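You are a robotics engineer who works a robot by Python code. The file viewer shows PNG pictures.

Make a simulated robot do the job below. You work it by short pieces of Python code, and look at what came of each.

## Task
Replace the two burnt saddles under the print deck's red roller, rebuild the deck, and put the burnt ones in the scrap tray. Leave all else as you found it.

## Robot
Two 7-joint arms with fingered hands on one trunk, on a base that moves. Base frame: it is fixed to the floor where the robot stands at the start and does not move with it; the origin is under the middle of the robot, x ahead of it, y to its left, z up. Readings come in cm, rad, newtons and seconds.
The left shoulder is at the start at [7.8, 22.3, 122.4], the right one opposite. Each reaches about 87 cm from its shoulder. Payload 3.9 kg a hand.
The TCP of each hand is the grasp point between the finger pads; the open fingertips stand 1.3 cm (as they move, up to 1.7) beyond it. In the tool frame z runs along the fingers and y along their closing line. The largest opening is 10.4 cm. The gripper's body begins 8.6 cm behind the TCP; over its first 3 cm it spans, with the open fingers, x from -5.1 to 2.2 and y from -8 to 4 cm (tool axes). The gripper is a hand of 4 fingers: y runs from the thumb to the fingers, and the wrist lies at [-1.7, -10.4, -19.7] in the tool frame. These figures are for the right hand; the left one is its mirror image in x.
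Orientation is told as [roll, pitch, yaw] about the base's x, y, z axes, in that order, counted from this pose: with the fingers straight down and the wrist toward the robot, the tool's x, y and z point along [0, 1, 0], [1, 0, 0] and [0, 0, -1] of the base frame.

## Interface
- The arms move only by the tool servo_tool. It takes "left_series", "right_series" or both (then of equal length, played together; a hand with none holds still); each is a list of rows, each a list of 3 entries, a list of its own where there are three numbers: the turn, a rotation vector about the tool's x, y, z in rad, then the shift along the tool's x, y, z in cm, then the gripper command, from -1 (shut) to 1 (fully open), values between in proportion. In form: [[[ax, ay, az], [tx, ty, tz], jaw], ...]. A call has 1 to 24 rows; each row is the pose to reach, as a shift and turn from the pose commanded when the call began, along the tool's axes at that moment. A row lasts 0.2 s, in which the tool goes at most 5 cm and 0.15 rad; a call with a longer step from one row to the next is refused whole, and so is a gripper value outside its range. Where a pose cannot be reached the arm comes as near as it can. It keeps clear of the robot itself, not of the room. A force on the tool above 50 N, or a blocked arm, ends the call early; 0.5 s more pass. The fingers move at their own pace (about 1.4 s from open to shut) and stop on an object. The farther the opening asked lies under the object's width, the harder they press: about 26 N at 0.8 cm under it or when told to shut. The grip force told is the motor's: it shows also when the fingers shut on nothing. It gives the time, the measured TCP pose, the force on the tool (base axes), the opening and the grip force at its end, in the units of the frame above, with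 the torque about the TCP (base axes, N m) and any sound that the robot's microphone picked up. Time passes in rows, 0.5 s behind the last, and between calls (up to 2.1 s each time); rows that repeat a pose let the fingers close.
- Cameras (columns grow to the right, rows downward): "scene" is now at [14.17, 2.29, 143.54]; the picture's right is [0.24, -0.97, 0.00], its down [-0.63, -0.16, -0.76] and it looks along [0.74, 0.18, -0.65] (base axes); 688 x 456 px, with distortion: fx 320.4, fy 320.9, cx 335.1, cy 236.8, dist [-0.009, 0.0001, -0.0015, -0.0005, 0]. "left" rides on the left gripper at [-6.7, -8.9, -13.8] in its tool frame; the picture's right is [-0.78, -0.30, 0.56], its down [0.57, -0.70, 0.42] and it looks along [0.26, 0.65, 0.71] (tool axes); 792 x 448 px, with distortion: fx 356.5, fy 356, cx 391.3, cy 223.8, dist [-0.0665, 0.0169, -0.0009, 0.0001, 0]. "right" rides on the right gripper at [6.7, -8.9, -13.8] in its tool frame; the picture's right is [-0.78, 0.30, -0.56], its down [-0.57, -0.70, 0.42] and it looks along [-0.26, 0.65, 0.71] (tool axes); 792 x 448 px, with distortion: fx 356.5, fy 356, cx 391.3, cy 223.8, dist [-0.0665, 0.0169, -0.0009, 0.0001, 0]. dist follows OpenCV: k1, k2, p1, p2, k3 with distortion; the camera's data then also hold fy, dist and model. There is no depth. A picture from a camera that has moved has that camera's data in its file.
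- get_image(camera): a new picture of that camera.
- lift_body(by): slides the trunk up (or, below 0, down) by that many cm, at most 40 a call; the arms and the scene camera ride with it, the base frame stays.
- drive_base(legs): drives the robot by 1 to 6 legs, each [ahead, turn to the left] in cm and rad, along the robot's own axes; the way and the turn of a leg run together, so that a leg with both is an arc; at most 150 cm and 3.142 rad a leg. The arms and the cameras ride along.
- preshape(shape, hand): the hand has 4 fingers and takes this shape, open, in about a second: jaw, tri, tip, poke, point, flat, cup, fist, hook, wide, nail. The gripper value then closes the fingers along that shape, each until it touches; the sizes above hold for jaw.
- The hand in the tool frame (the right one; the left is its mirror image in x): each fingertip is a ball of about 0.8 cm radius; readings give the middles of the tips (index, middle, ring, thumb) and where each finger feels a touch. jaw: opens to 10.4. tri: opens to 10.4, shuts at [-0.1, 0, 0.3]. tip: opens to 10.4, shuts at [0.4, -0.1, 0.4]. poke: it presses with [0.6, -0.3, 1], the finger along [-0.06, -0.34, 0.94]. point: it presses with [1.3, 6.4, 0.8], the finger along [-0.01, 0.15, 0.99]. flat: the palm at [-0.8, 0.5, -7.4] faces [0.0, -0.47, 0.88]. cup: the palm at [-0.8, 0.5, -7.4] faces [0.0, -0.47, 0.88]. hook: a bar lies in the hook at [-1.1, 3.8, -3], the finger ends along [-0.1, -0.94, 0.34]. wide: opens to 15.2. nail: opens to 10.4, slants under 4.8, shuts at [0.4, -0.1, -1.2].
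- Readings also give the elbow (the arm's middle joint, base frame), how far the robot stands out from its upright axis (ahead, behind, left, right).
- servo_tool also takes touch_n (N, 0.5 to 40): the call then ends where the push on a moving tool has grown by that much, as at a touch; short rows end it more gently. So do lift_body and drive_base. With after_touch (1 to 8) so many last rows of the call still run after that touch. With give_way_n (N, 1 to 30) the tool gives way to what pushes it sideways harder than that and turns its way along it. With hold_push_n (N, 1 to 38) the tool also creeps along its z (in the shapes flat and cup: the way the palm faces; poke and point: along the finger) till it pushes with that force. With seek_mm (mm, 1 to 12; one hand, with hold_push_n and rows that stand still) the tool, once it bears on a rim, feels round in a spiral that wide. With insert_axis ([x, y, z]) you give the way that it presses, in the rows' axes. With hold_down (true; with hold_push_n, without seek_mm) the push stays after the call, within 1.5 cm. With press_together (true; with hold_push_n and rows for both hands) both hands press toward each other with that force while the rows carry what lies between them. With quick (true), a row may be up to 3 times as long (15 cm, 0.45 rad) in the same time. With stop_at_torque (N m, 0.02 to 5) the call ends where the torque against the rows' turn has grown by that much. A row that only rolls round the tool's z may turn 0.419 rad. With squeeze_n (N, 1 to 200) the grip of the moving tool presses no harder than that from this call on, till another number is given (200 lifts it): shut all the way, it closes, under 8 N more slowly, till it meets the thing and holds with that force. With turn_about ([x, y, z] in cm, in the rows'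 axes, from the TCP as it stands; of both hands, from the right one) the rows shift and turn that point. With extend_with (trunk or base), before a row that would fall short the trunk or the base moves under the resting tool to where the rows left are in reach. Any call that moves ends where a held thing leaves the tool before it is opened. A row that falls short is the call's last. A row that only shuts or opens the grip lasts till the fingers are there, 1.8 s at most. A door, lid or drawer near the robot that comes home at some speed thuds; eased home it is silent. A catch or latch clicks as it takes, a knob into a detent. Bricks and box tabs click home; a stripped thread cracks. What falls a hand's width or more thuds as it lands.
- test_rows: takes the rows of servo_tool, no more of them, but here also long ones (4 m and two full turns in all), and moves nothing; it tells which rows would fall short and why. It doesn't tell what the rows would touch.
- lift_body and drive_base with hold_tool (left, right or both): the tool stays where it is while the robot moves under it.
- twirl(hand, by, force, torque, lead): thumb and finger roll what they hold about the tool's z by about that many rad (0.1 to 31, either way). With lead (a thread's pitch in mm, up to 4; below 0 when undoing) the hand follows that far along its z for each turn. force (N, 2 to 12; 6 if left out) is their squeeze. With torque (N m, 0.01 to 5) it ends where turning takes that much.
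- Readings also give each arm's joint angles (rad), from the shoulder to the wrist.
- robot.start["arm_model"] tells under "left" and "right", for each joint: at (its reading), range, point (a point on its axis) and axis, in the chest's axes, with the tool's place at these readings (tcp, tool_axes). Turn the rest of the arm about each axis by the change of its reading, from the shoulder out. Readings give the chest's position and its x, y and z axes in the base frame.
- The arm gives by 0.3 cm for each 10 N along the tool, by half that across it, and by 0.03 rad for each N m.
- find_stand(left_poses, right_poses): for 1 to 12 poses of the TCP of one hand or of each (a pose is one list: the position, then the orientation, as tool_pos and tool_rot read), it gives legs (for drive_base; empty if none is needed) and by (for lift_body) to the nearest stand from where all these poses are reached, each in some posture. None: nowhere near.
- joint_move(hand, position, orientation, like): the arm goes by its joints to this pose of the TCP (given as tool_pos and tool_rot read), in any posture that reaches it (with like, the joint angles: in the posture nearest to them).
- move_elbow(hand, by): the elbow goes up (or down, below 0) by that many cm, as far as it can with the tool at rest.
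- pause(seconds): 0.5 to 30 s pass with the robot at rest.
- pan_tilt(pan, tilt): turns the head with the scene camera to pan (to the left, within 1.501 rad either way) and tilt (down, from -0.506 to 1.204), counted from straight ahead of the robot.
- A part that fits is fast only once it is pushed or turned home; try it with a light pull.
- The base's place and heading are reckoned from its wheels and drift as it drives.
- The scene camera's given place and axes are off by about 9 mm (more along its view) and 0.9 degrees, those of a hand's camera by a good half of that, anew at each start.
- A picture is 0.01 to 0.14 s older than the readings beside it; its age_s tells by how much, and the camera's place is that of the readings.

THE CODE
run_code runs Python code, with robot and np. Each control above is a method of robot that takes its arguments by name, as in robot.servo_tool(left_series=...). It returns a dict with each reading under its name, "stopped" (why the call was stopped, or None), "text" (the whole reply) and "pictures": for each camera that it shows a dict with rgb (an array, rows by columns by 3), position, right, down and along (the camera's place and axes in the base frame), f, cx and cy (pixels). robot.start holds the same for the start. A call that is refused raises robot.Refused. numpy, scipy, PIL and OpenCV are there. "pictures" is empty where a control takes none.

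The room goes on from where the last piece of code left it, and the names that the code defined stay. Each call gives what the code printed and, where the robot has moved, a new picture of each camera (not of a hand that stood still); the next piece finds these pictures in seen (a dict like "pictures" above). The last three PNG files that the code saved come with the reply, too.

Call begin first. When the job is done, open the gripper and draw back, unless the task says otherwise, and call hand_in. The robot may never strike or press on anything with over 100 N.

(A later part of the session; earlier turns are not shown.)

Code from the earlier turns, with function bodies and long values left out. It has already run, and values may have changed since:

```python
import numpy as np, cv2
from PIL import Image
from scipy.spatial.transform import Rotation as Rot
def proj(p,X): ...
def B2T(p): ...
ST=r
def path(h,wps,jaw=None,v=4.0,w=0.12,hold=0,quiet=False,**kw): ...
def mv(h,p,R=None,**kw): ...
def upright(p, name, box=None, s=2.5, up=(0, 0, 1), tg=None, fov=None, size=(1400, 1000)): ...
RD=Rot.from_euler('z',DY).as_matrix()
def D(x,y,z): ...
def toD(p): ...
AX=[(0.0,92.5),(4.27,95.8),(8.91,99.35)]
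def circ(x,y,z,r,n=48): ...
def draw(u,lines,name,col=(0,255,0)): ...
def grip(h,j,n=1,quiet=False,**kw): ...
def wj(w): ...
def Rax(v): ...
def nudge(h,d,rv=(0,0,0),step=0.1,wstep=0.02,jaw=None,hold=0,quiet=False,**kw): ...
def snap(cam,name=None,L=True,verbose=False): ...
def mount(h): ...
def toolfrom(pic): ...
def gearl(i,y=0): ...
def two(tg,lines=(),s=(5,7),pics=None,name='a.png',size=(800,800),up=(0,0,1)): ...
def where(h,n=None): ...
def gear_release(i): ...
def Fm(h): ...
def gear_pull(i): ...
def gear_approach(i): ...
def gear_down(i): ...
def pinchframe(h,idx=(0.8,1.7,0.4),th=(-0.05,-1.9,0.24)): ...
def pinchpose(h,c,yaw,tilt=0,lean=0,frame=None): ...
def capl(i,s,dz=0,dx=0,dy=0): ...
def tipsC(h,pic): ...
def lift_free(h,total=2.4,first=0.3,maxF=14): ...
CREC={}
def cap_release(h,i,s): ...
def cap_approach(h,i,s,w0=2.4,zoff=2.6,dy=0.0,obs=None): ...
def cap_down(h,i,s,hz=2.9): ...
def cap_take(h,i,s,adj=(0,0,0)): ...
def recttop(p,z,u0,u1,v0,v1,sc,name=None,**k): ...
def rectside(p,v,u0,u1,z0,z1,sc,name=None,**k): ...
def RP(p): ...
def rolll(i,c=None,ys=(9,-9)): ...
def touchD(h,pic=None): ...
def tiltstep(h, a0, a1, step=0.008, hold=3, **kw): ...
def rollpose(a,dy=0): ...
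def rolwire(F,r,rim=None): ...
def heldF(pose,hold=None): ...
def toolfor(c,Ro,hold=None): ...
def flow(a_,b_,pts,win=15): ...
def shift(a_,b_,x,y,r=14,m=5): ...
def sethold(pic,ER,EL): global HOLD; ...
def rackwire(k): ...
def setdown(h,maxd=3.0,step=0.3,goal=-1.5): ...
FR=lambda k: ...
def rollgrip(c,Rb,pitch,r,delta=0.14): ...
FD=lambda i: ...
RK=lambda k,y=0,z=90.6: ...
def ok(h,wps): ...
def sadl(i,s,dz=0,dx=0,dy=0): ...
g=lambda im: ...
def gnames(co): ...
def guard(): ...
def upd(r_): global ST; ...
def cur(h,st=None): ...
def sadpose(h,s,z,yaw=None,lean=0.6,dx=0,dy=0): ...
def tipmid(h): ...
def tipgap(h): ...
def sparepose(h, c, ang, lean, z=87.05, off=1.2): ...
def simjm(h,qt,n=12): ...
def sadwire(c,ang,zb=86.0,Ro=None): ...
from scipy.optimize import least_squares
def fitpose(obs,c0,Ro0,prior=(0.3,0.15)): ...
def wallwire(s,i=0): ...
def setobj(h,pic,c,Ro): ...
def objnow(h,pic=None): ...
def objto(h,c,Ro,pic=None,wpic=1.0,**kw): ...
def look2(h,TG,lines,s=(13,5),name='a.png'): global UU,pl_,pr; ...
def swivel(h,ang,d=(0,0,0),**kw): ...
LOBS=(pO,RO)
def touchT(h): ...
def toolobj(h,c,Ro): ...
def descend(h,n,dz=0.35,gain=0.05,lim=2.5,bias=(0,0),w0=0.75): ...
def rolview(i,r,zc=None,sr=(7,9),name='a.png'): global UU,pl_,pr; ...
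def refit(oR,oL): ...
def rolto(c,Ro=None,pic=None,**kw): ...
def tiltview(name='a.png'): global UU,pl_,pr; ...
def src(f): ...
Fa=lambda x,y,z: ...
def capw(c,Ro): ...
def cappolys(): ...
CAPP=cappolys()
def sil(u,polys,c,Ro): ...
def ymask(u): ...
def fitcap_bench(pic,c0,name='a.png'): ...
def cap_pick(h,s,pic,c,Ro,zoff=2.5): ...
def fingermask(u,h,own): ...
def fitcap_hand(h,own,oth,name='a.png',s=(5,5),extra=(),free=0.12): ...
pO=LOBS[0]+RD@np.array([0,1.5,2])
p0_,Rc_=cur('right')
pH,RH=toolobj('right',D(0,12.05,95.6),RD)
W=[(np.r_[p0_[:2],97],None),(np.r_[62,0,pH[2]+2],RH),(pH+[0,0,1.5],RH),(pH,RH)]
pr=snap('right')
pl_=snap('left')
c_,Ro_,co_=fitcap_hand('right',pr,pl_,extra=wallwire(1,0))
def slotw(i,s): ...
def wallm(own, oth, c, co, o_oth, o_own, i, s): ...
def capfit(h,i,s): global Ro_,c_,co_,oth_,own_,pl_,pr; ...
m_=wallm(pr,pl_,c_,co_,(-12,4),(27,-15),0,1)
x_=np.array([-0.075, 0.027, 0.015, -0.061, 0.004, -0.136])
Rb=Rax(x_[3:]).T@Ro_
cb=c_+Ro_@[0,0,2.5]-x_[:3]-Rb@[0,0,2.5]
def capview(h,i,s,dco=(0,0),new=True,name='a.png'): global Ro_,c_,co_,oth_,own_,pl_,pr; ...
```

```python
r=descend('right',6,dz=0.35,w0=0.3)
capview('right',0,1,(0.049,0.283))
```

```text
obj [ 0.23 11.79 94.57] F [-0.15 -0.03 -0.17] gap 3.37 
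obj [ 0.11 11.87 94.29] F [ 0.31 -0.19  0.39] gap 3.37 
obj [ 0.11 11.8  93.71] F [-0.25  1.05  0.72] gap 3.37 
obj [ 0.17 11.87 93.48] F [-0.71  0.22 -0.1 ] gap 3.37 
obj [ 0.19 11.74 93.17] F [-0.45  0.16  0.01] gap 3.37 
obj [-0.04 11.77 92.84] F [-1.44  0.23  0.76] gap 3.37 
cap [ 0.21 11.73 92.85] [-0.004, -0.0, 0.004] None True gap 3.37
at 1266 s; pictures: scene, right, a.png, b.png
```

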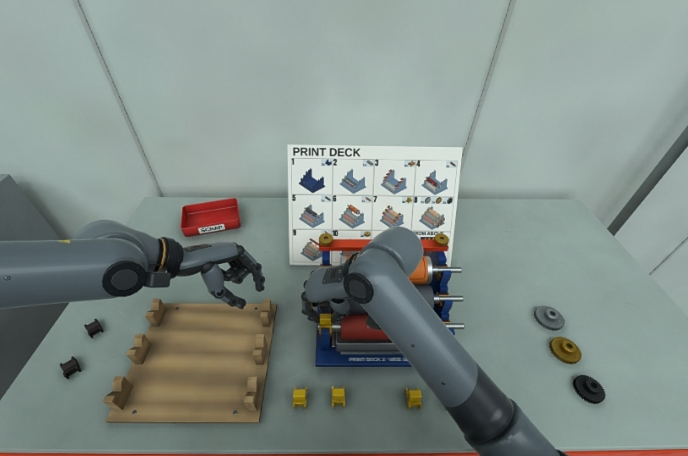

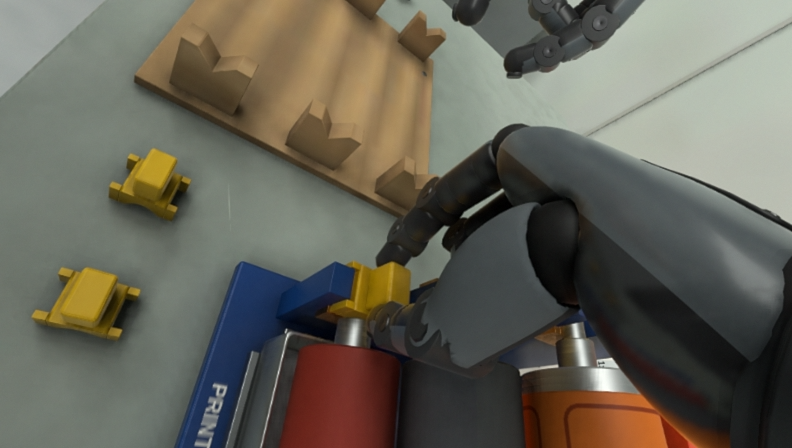

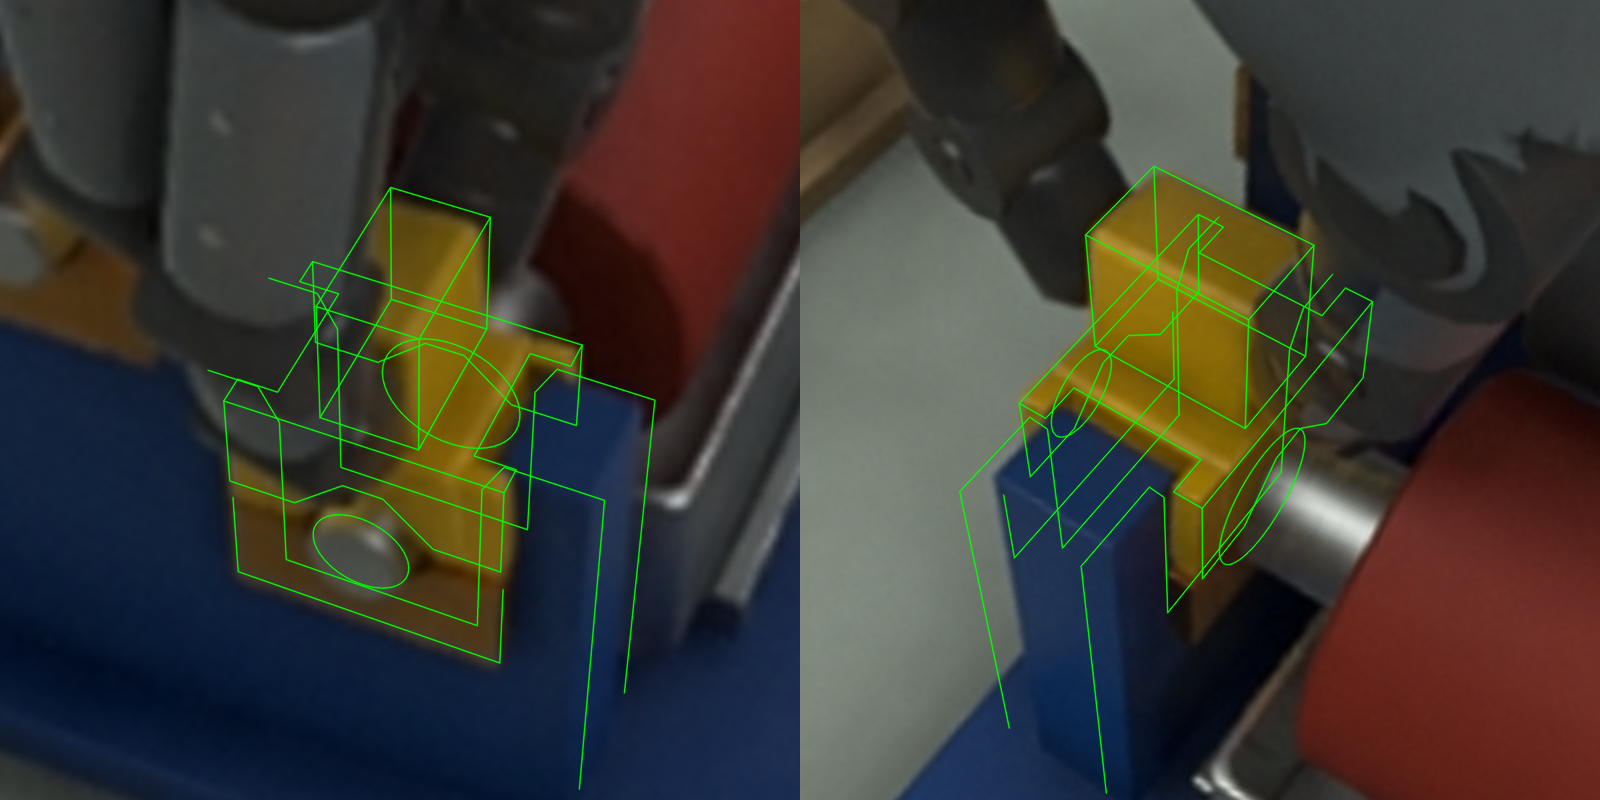

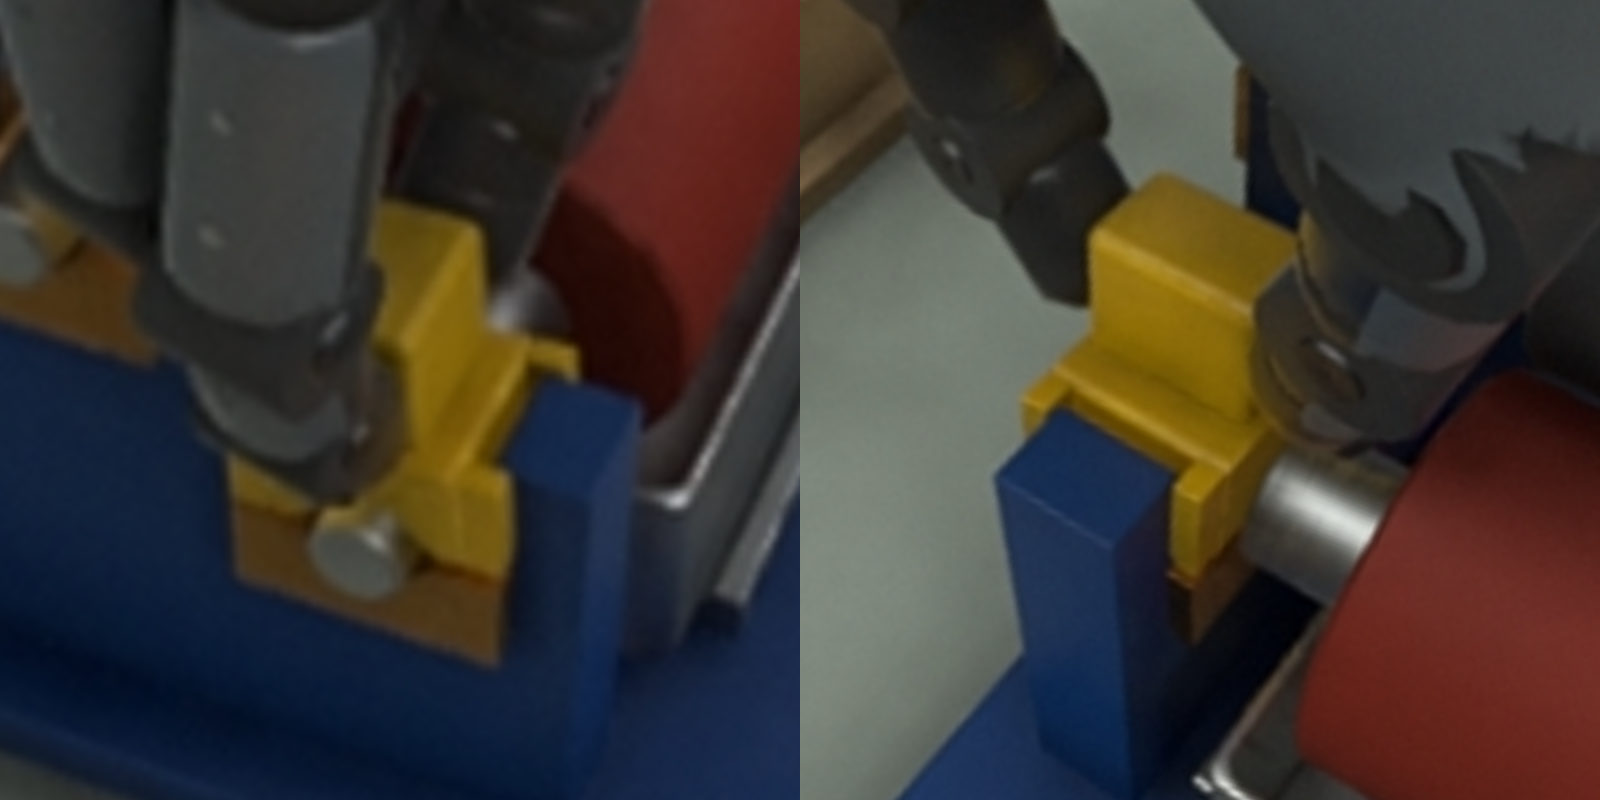

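```python
def pushhome(h,maxF=13,n=10,dz=0.13):
    heard=False
    for k in range(n):
        f_=RD.T@Fm(h); d_=np.clip(np.where(np.abs(f_[:2])>1.0,f_[:2]*0.025,0),-.06,.06)
        r_=nudge(h,(d_[0],d_[1],-dz),step=0.06,hold=3,quiet=True); f_=Fm(h); c,_=objnow(h)
        heard|='click' in r_['text']
        print('obj',toD(c),'F',f_.round(1),'gap',round(tipgap(h),2),'CLICK' if 'click' in r_['text'] else '')
        if f_[2]>maxF or (heard and f_[2]>7): break
    return heard
print(pushhome('right'))
capview('right',0,1,(0.049,0.283))
```

```text
obj [ 0.22 11.96 92.79] F [-1.4  0.2  1.2] gap 3.37 
   >> heard: snap
obj [ 0.03 11.86 92.73] F [-1.3 -0.7  4.3] gap 3.37 
obj [ 0.04 11.85 92.71] F [-2.2  0.4  6. ] gap 3.37 
obj [ 0.01 11.84 92.69] F [-0.1  0.7  7.3] gap 3.37 
obj [ 0.02 11.84 92.68] F [-0.   0.4  9.2] gap 3.37 
obj [-0.07 11.83 92.71] F [ 0.2  0.2 10.9] gap 3.37 
obj [-0.06 11.85 92.69] F [-0.   0.1 13. ] gap 3.37 
False
cap [ 0.15 11.8  92.62] [0.003, -0.005, 0.002] None True gap 3.37
at 1275 s; pictures: scene, a.png, b.png
```

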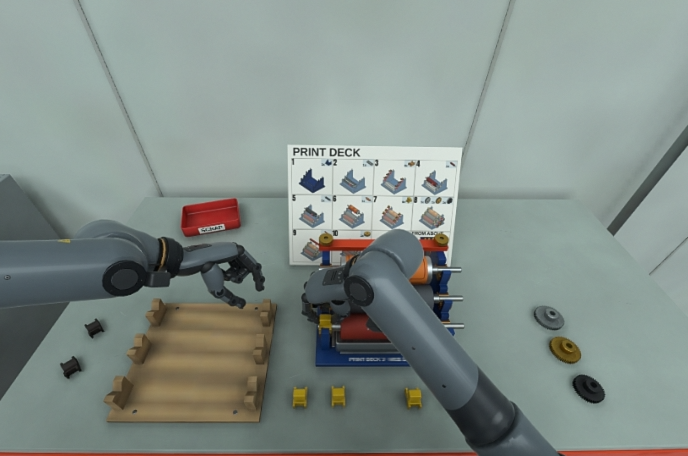

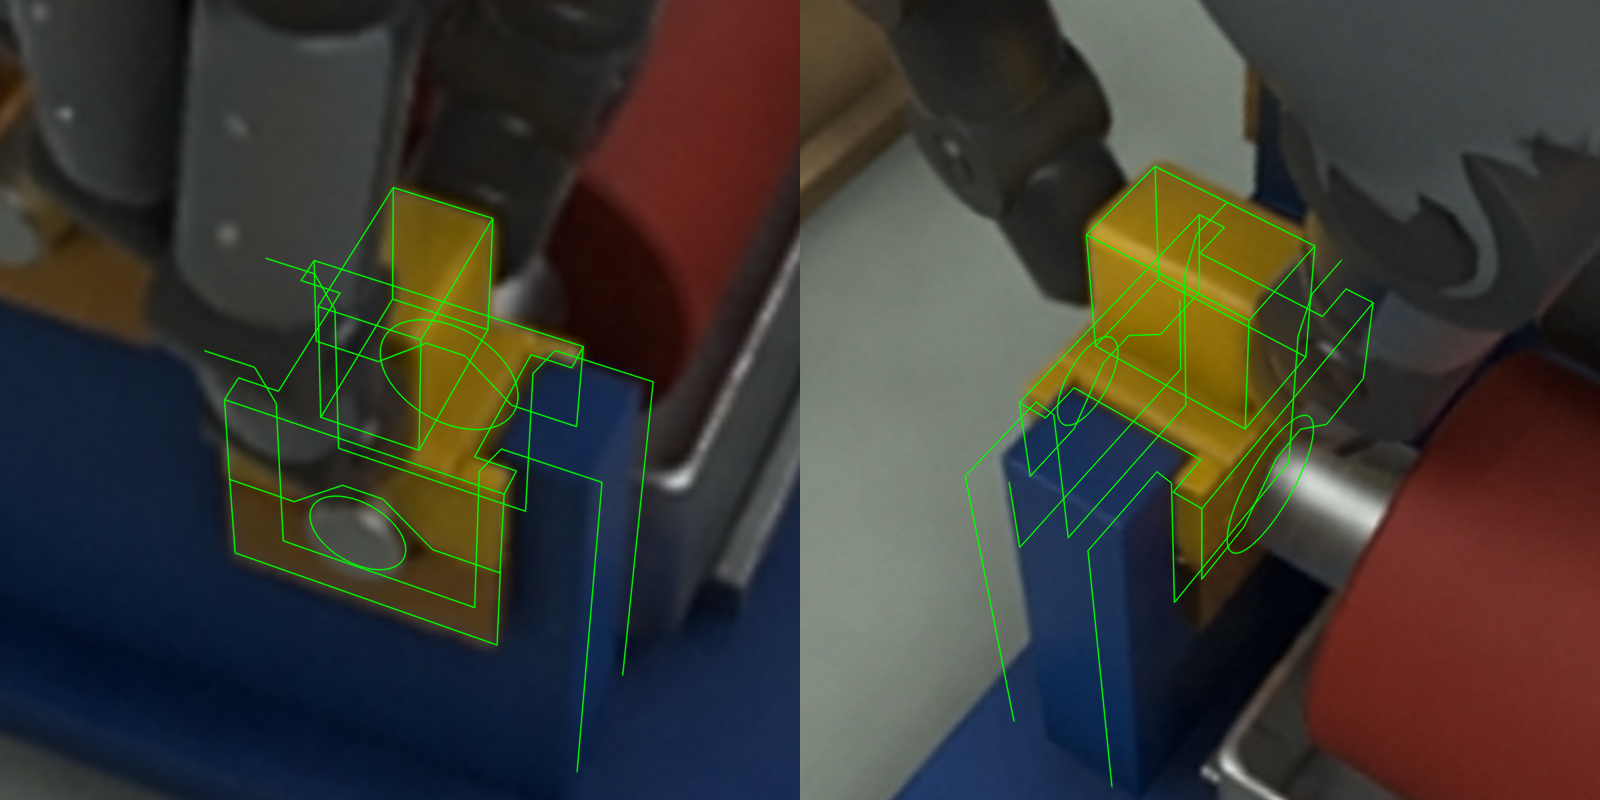

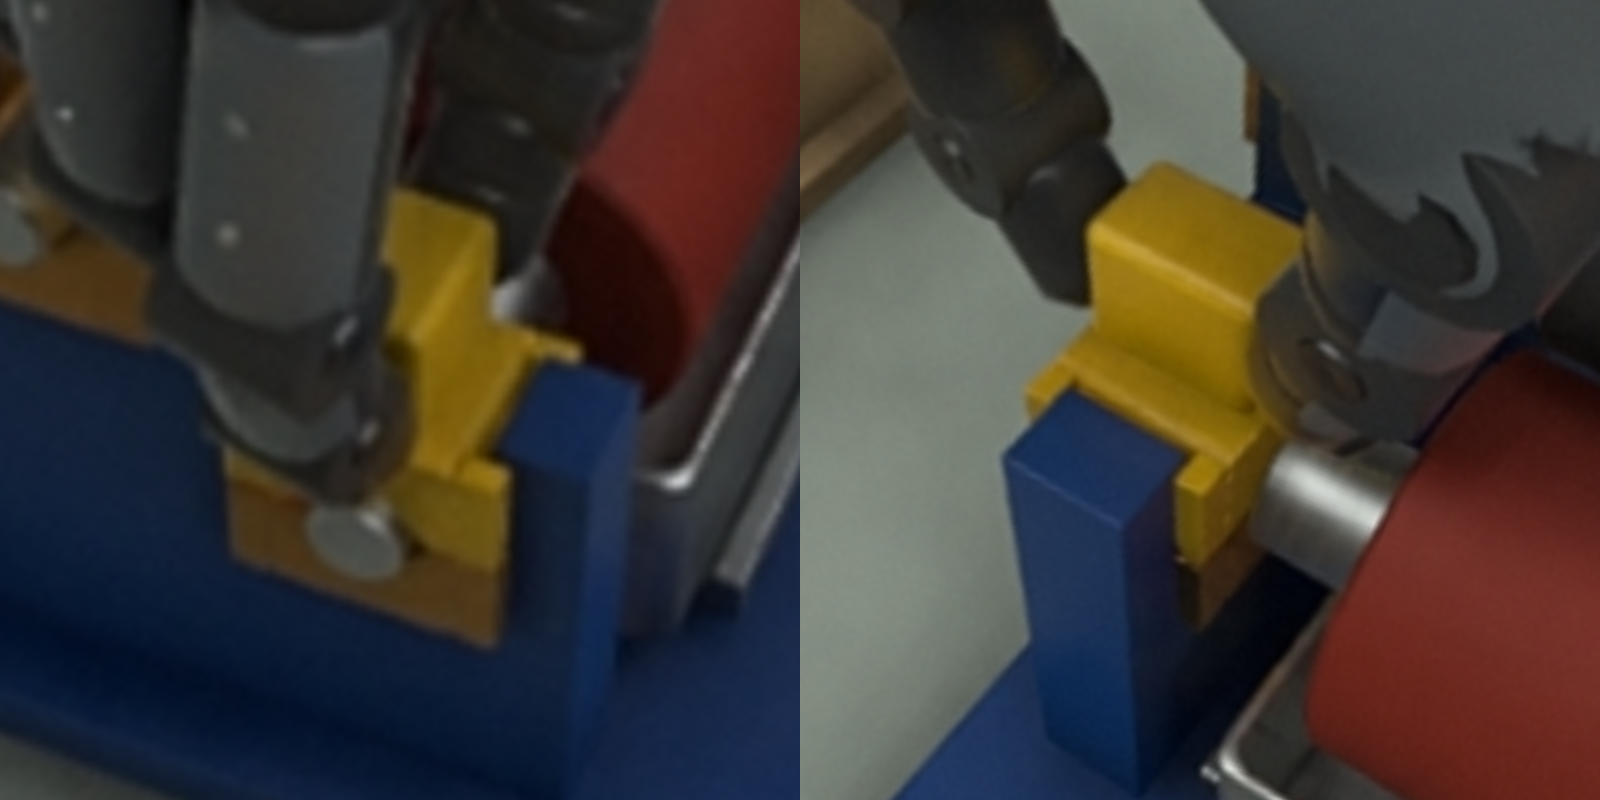

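```python
def pushhome(h,maxF=12,n=10,dz=0.13):
    heard=False
    for k in range(n):
        f_=RD.T@Fm(h); d_=np.clip(np.where(np.abs(f_[:2])>1.0,f_[:2]*0.025,0),-.06,.06)
        r_=nudge(h,(d_[0],d_[1],-dz),step=0.06,hold=3,quiet=True); f_=Fm(h); c,_=objnow(h)
        heard|='snap' in r_['text']
        print('obj',toD(c),'F',f_.round(1),'gap',round(tipgap(h),2))
        if f_[2]>maxF or (heard and f_[2]>7): break
    return heard
def cap_letgo(h):
    nudge(h,(0,0,float(Fm(h)[2])*0.04),step=0.08,hold=3,quiet=True)
    for k in range(6):
        f_=Fm(h); print('pull',f_.round(1),toD(objnow(h)[0]))
        if f_[2]<-1.3: break
        nudge(h,(0,0,0.07),step=0.04,hold=3,quiet=True)
    nudge(h,(0,0,-0.15),step=0.05,hold=3)
    grip(h,wj(2.7),n=3,quiet=True); nudge(h,(0,0,4),step=0.5,touch_n=4,hold=1)
def cap_goto(h,i,s):
    pC,RC=CREC[(i,s)]; p0_,_=cur(h); zc=max(p0_[2]+1,101)
    W=[(np.r_[p0_[:2]-[1,0],zc],None),(np.r_[pC[:2]+[2,0],max(zc-3,100)],RC),(pC+[0,0,4],RC)]
    assert ok(h,W+[(pC,RC)]); path(h,W,v=3,w=0.1,hold=2,jaw=wj(2.8)); print(ST[h+'_joint angles'],B2T(ST[h+'_elbow']))
    pic=snap(h); c,Ro=fitcap_bench(pic,pC+RC@pinchframe(h)[0],'b.png'); return pic,c,Ro
cap_letgo('right')
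pl_=snap('left'); u=upright(pl_,None,tg=D(0,12,93.5),s=8,size=(700,700)); Image.fromarray(u['rgb']).save('a.png')
pr,cc,Rcc=cap_goto('right',1,1)
```

```text
pull [-0.2  0.2  6.4] [-0.07 11.86 92.74]
pull [-0.   1.3  3.8] [-0.07 11.85 92.76]
pull [-0.3  1.7  2.5] [ 0.07 11.84 92.68]
pull [0.1 1.4 2.7] [ 0.07 11.84 92.68]
pull [0.5 2.  1. ] [ 0.06 11.83 92.7 ]
pull [0.2 2.4 0.9] [ 0.06 11.82 92.7 ]
[right t=1284.6] T=[70.47  1.33 95.38] D=[ 0.44 11.88 95.38] rpy=[-0.071, 0.008, 1.302] F=[-0.3  2.4  0.3] Fm=[-0.69  1.75 -0.52] M=[ 0.02  0.01 -0.01] w=1.84 gf=15.9 stop=None
[right t=1288.5] T=[70.51  1.25 99.31] D=[ 0.48 11.81 99.31] rpy=[-0.071, 0.009, 1.302] F=[-0.6  0.7  0.2] M=[0.01 0.01 0.  ] w=2.64 gf=0.1 stop=None
[right t=1290.5] T=[58.82 -1.06 92.64] D=[-11.23   9.6   92.64] rpy=[-0.129, 0.027, 1.353] F=[ 0.7 -0.2  0.2] Fm=[ 0.17 -0.29 -0.29] M=[-0.01 -0.01  0.  ] w=2.83 gf=0.0 stop=None
[-0.021, 0.398, -0.73, 2.34, 0.471, -1.421, -0.461] [ 30.51 -31.69 100.93]
cap [58.916, -1.263, 0.019] 1130
at 1291 s; pictures: scene, right, a.png, b.png
```

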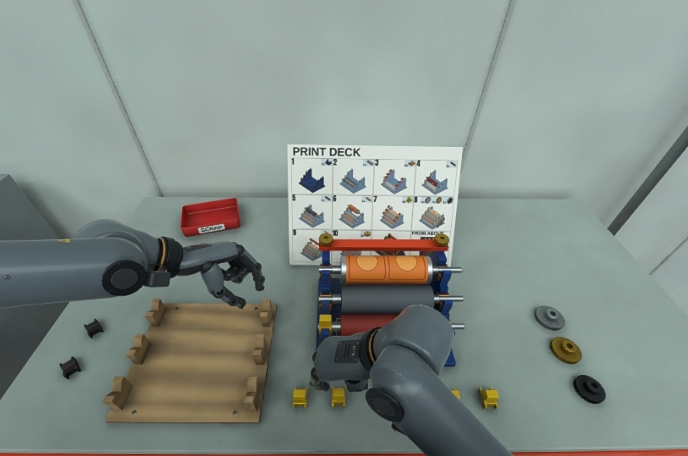

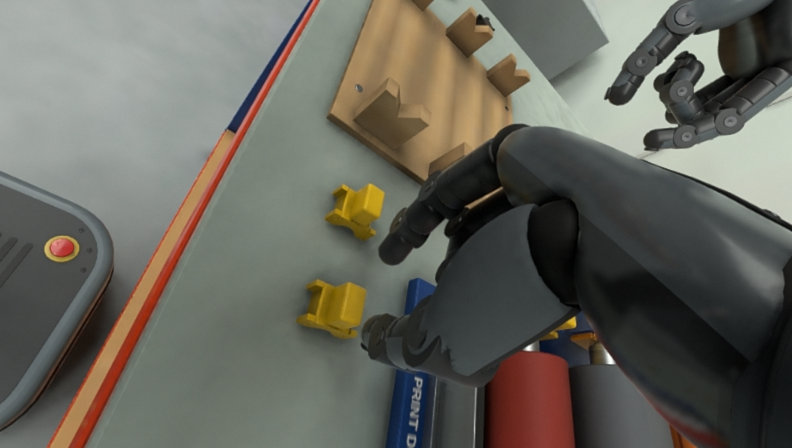

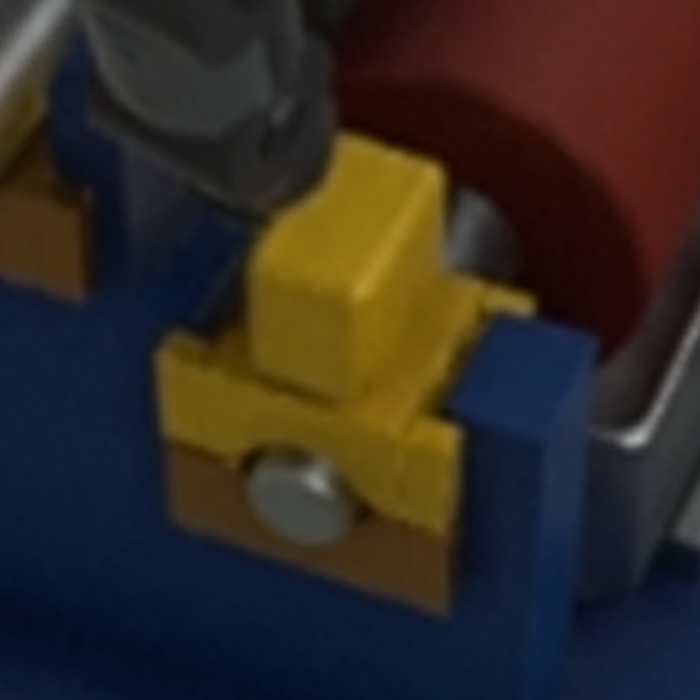

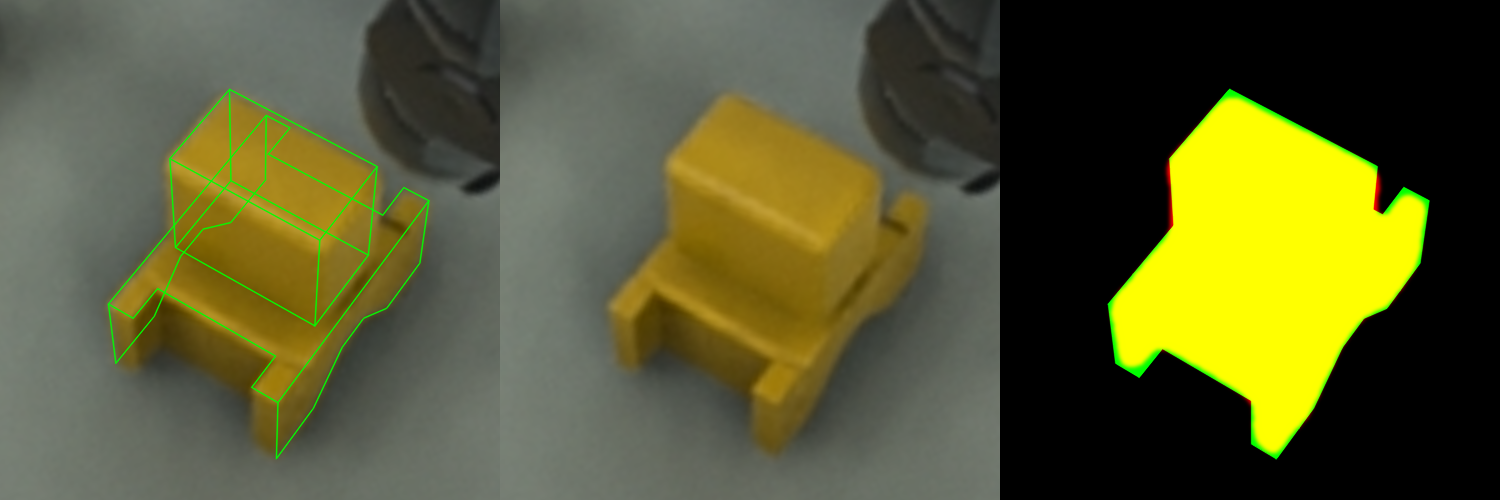

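```python
def fitcap_hand(h,own,oth,name='a.png',extra=(),free=0.12):
    global DCO
    c0,Ro0=objnow(h,own); mid_=c0+Ro0@[0,0,2.5]
    V=[]
    for pic in (own,oth):
        tg=c0+[0,0,1.5]; sc=np.linalg.norm(tg-pic['position'])*70/356
        u=upright(pic,None,tg=tg,s=sc,size=(400,400)); hsv=cv2.cvtColor(u['rgb'],cv2.COLOR_RGB2HSV).astype(float)
        Y=(hsv[...,0]>19.5)&(hsv[...,0]<32)&(hsv[...,1]>150)&(hsv[...,2]>30)
        Y&=cv2.dilate(sil(u,CAPP,c0,Ro0),np.ones((81,81),'u1'))>0
        Y=cv2.morphologyEx(Y.astype('u1'),cv2.MORPH_OPEN,np.ones((7,7),'u1'))>0
        Y=cv2.dilate(Y.astype('u1'),cv2.getStructuringElement(cv2.MORPH_ELLIPSE,(5,5)))>0
        V.append([u,cv2.GaussianBlur(Y.astype('f4'),(0,0),2.5),np.where(fingermask(u,h,own)&~Y,0.0,1.0).astype('f4')])
    def pose(x):
        R_=Rax(x[3:6])@Ro0; return mid_+x[:3]-R_@[0,0,2.5],R_
    def sils(x):
        c,R_=pose(x); return [sil(v[0],CAPP,c if k==0 else c+x[6:8]@np.array([v[0]['right'],v[0]['down']]),R_) for k,v in enumerate(V)]
    def res(x):
        r_=[((cv2.GaussianBlur(m.astype('f4')/255,(0,0),2.5)-v[1])*v[2])[::3,::3].ravel() for m,v in zip(sils(x),V)]
        return np.r_[np.concatenate(r_),x[:3]/0.3,x[3:6]/0.1,x[6:8]/free*2]
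    def jac(x):
        return np.array([(res(x+d)-res(x-d))/(2*d.sum()) for d in np.diag([.03]*3+[.02]*3+[.03]*2)]).T
    x=least_squares(res,np.zeros(8),jac=jac,max_nfev=25).x
    # drop yellow blobs that stand far out of the fitted outline (reflections), fit again
    for m,v in zip(sils(x),V):
        out=(v[1]>0.3)&(cv2.dilate(m,np.ones((17,17),'u1'))==0)
        v[2]*=(cv2.dilate(out.astype('u1'),np.ones((27,27),'u1'))==0)
    s_=least_squares(res,x,jac=jac,max_nfev=25); x=s_.x; c,Ro=pose(x); setobj(h,own,c,Ro); DCO=x[6:8]
    print('fit',x.round(3).tolist(),round(s_.cost,1),'| cap',toD(c),Rot.from_matrix(RD.T@Ro).as_rotvec().round(3).tolist(),own.get('loc'),oth.get('loc'))
    co=c+x[6:8]@np.array([V[1][0]['right'],V[1][0]['down']])
    I_=[draw(upright(pic,None,tg=c+[0,0,0.5],s=np.linalg.norm(c-pic['position'])*85/356,size=(800,800)),capw(c_,Ro)+list(extra),name) for pic,c_ in((oth,co),(own,c))]
    Image.fromarray(np.hstack(I_)).save(name)
    Image.fromarray(np.hstack([np.dstack([v[1]*255,m,(1-v[2])*160]).astype('u1') for m,v in zip(sils(x),V)])).save('m.png')
    return c,Ro,co
def wallwire(s,i=0):
    x,z=AX[i]; zt=z+1.6
    prof=[(-2.55,z-2),(-2.55,zt),(-1.5,zt),(-1.25,zt-0.5),(-1.25,z-1.4),(1.25,z-1.4),(1.25,zt-0.5),(1.5,zt),(2.13,zt)]
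    return [np.array([D(x+a_,s*y,b_) for a_,b_ in prof]) for y in(11.2,12.8)]
def cap_hover(h,i,s,dz=3.3):
    x,z=AX[i]; p0_,_=cur(h); pH,RH=toolobj(h,D(x,12*s,z+dz),RD)
    W=[(np.r_[p0_[:2],max(pH[2]-2,98)],None),(np.r_[p0_[0]+4,(p0_[1]+pH[1])/2,pH[2]+3],RH),(pH+[0,0,2],RH),(pH,RH)]
    assert ok(h,W+[(pH-[0,0,dz+0.3],RH)]); path(h,W,v=2.2,hold=2,touch_n=5); print(tipgap(h),ST[h+'_joint angles'],B2T(ST[h+'_elbow']))
    capfit(h,i,s)
pr=cap_pick('right',1,pr,cc,Rcc); assert tipgap('right')>2.9
pO=LOBS[0]+RD@np.array([3.5,1.5,4]); assert ok('left',[(pO,LOBS[1])]); mv('left',pO,LOBS[1],v=2.5,hold=1)
cap_hover('right',1,1)
```

```text
e [ 0.32 -0.07 -3.9 ] [-0.   -0.    0.01]
tips [59.05  1.01 88.03] [59.08 -3.22 88.43] err [-0.15 -0.16  0.27] None
[right t=1298.9] T=[59.32 -1.12 88.82] D=[-10.73   9.53  88.82] rpy=[-0.131, 0.025, 1.369] F=[ 0.7  0.7 -0.2] Fm=[ 0.23  0.17 -0.19] M=[-0.02 -0.02  0.  ] w=1.77 gf=16.3 stop=None
   tips [[0.77, 1.37, 0.32], [-1.15, -0.2, -5.73], [-2.99, -0.52, -6.41], [-0.23, -1.78, 0.15]]
gap 3.3092899540535887 [[0.63, 0.9, 0.38], None, None, [-0.05, -1.22, 0.2]]
[right t=1301.6] T=[59.13 -1.08 91.76] D=[-10.92   9.57  91.76] rpy=[-0.131, 0.025, 1.369] F=[-0.3  0.3 -0.5] Fm=[ 0.04 -0.25  0.15] M=[0.02 0.04 0.  ] w=1.71 gf=15.6 stop=None
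gap 3.2861831963540924
[left t=1302.7] T=[ 74.23  15.19 104.61] D=[  4.32  25.71 104.61] rpy=[-0.434, -0.112, -0.569] F=[ 0.1 -0.4  0. ] M=[-0.02  0.01 -0.02] w=2.44 gf=0.0 stop=None
[right t=1314.5] T=[ 74.73   1.53 101.96] D=[  4.7   12.05 101.96] rpy=[-0.128, 0.026, 1.36] F=[-1.5 -0.4  0.5] Fm=[-0.07  0.15 -0.29] M=[-0.04  0.   -0.03] w=1.77 gf=15.9 stop=None
3.1002580537755238 [0.539, 0.26, -0.515, 1.929, 0.778, -1.566, -0.454] [ 46.83 -26.61 105.55]
fit [-0.187, -0.03, 0.15, -0.063, -0.071, -0.004, 0.071, 0.102] 87.9 | cap [ 4.38 11.86 99.23] [-0.062, -0.069, -0.0] True True
at 1315 s; pictures: scene, right, left, a.png, m.png
```

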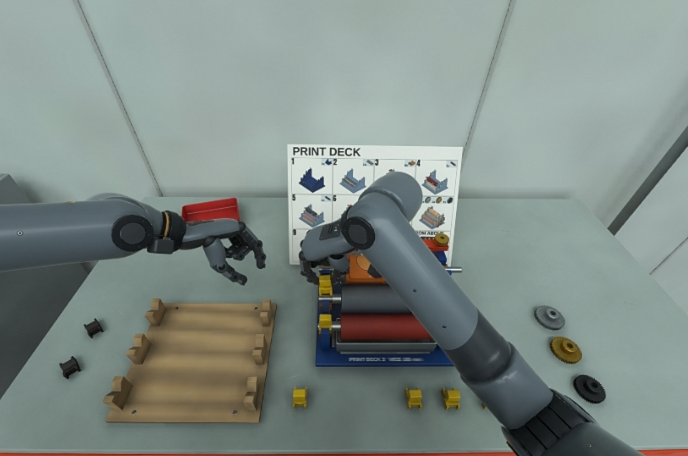

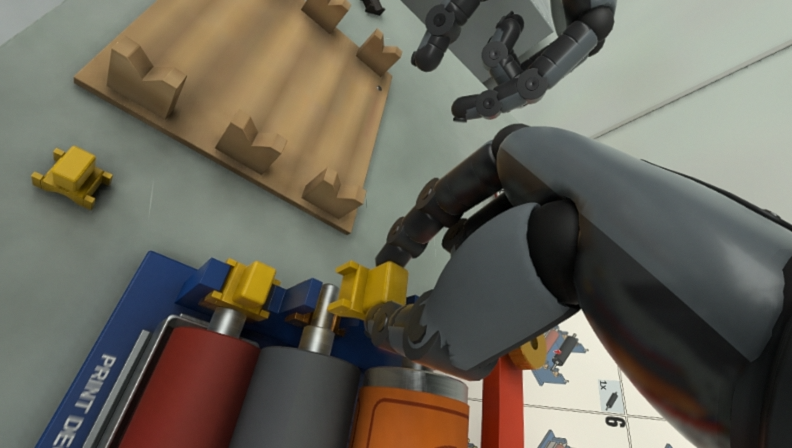

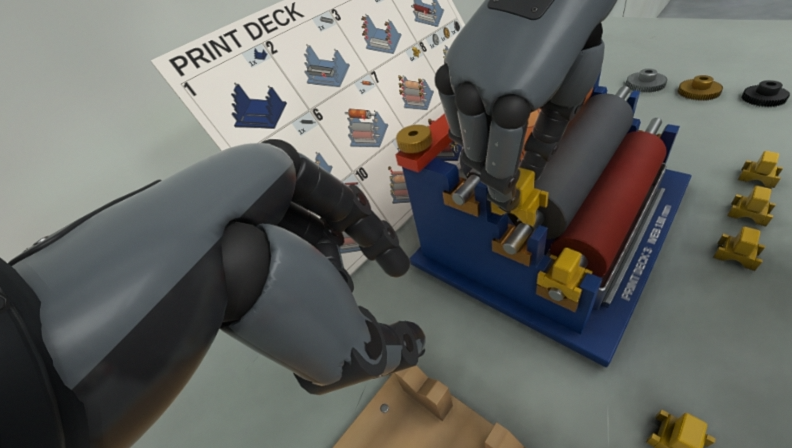

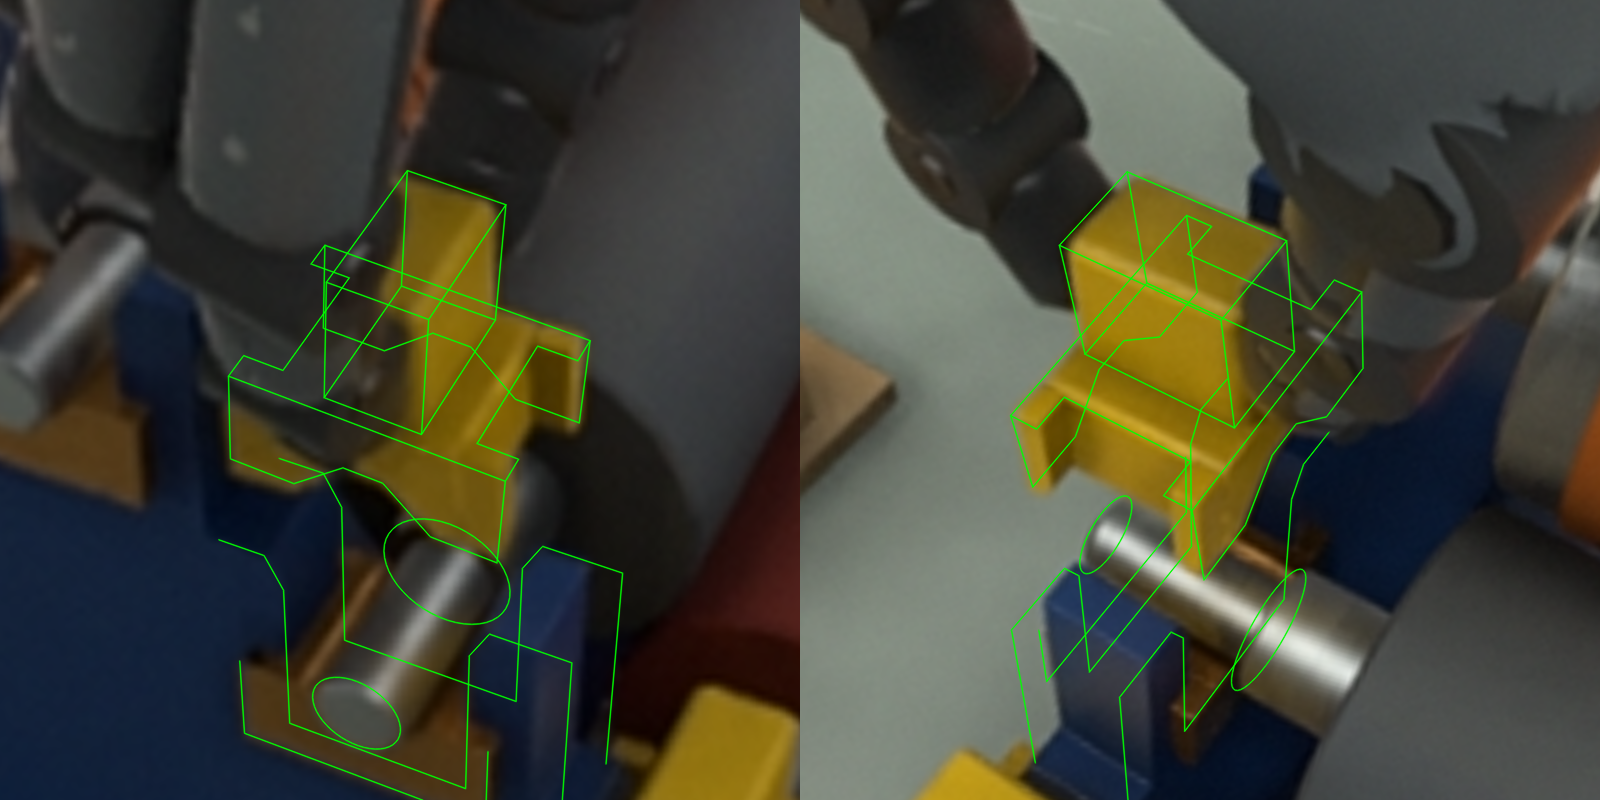

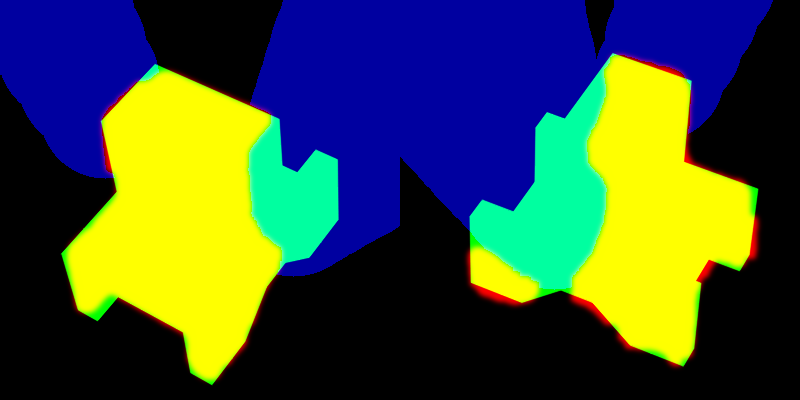

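```python
m_=wallm(own_,oth_,c_,co_,(3,3),(8,-2),1,1)
objto('right',D(4.27,12,95.8+2.1)+m_,RD,own_,step=0.12,wstep=0.012,hold=3,touch_n=3)
capview('right',1,1,DCO)
```

```text
m [ 0.07 -0.07  0.01] res [-0. -0. -0.  0.]
[right t=1317.8] T=[ 74.78   1.37 100.57] D=[  4.75  11.89 100.57] rpy=[-0.044, -0.017, 1.359] F=[-0.4 -0.5 -0.2] Fm=[-0.19  0.17 -0.38] M=[-0.01 -0.04 -0.01] w=1.71 gf=15.2 stop=None
cap [ 4.41 11.72 97.96] [-0.003, 0.004, -0.004] None True gap 3.1
at 1318 s; pictures: scene, right, a.png, b.png
```

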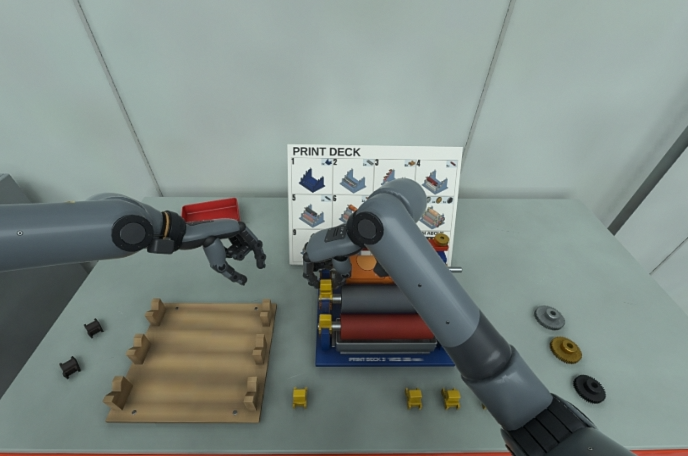

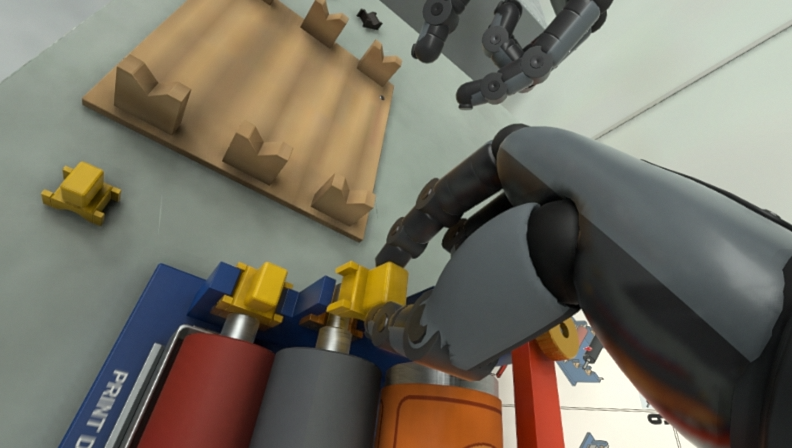

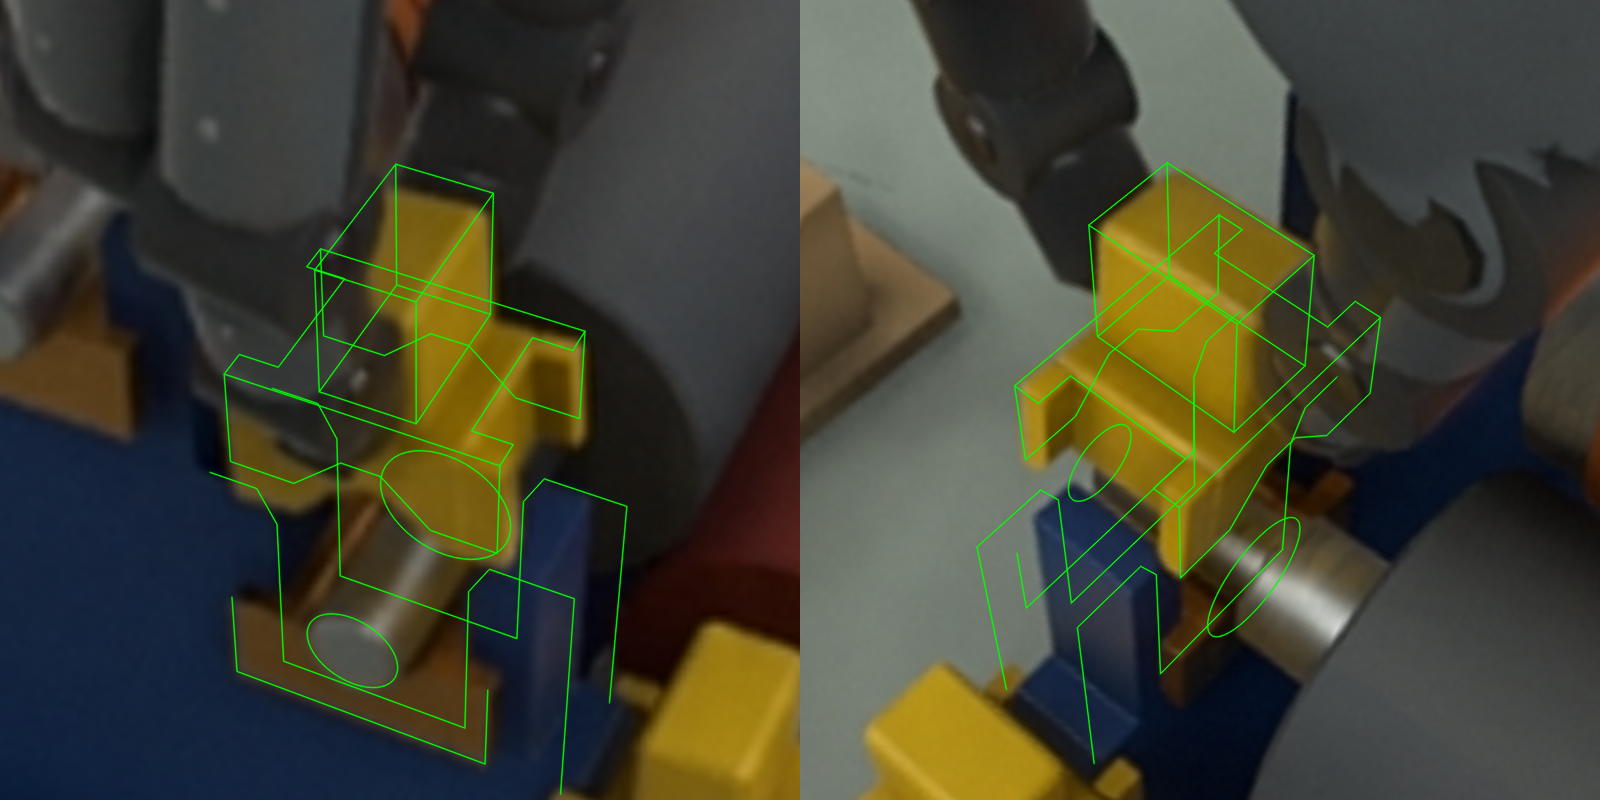

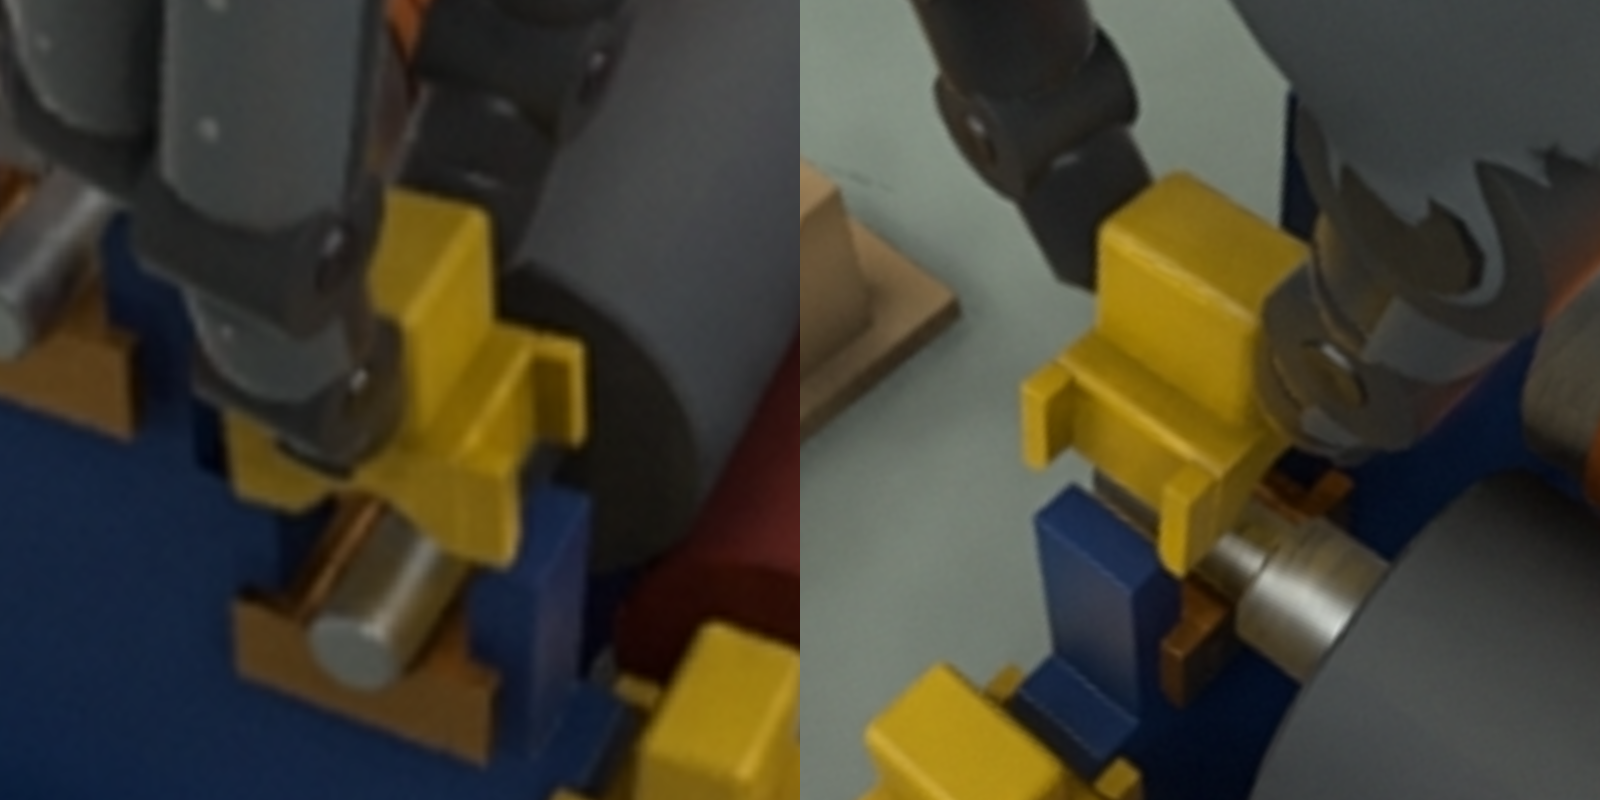

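```python
mid_=c_+Ro_@[0,0,2.5]; Rn=Rax(RD[:,1]*0.055)@Ro_; setobj('right',own_,mid_-Rn@[0,0,2.5],Rn)
swivel('right',-0.055,step=0.1,wstep=0.012,hold=3)
r=descend('right',5,dz=0.35,w0=0.3)
capview('right',1,1,DCO)
```

```text
[right t=1319.6] T=[ 74.79   1.35 100.54] D=[  4.76  11.87 100.54] rpy=[-0.095, -0.03, 1.363] F=[-1.1  0.7  0.1] Fm=[ 0.05  0.1  -0.37] M=[ 0.02 -0.02 -0.03] w=1.72 gf=16.2 stop=None
obj [ 4.29 11.84 97.63] F [-0.29 -0.06 -0.49] gap 3.26 
obj [ 4.4 11.8 97.2] F [-0.23  0.58  0.53] gap 3.1 
obj [ 4.36 11.89 96.92] F [-0.02  0.57  0.34] gap 3.12 
obj [ 4.22 11.77 96.45] F [0.52 0.71 0.5 ] gap 3.12 
obj [ 4.21 11.86 96.4 ] F [0.15 0.75 0.75] gap 3.12 
cap [ 4.46 11.75 96.26] [-0.002, 0.006, -0.004] None True gap 3.12
at 1329 s; pictures: scene, right, a.png, b.png
```

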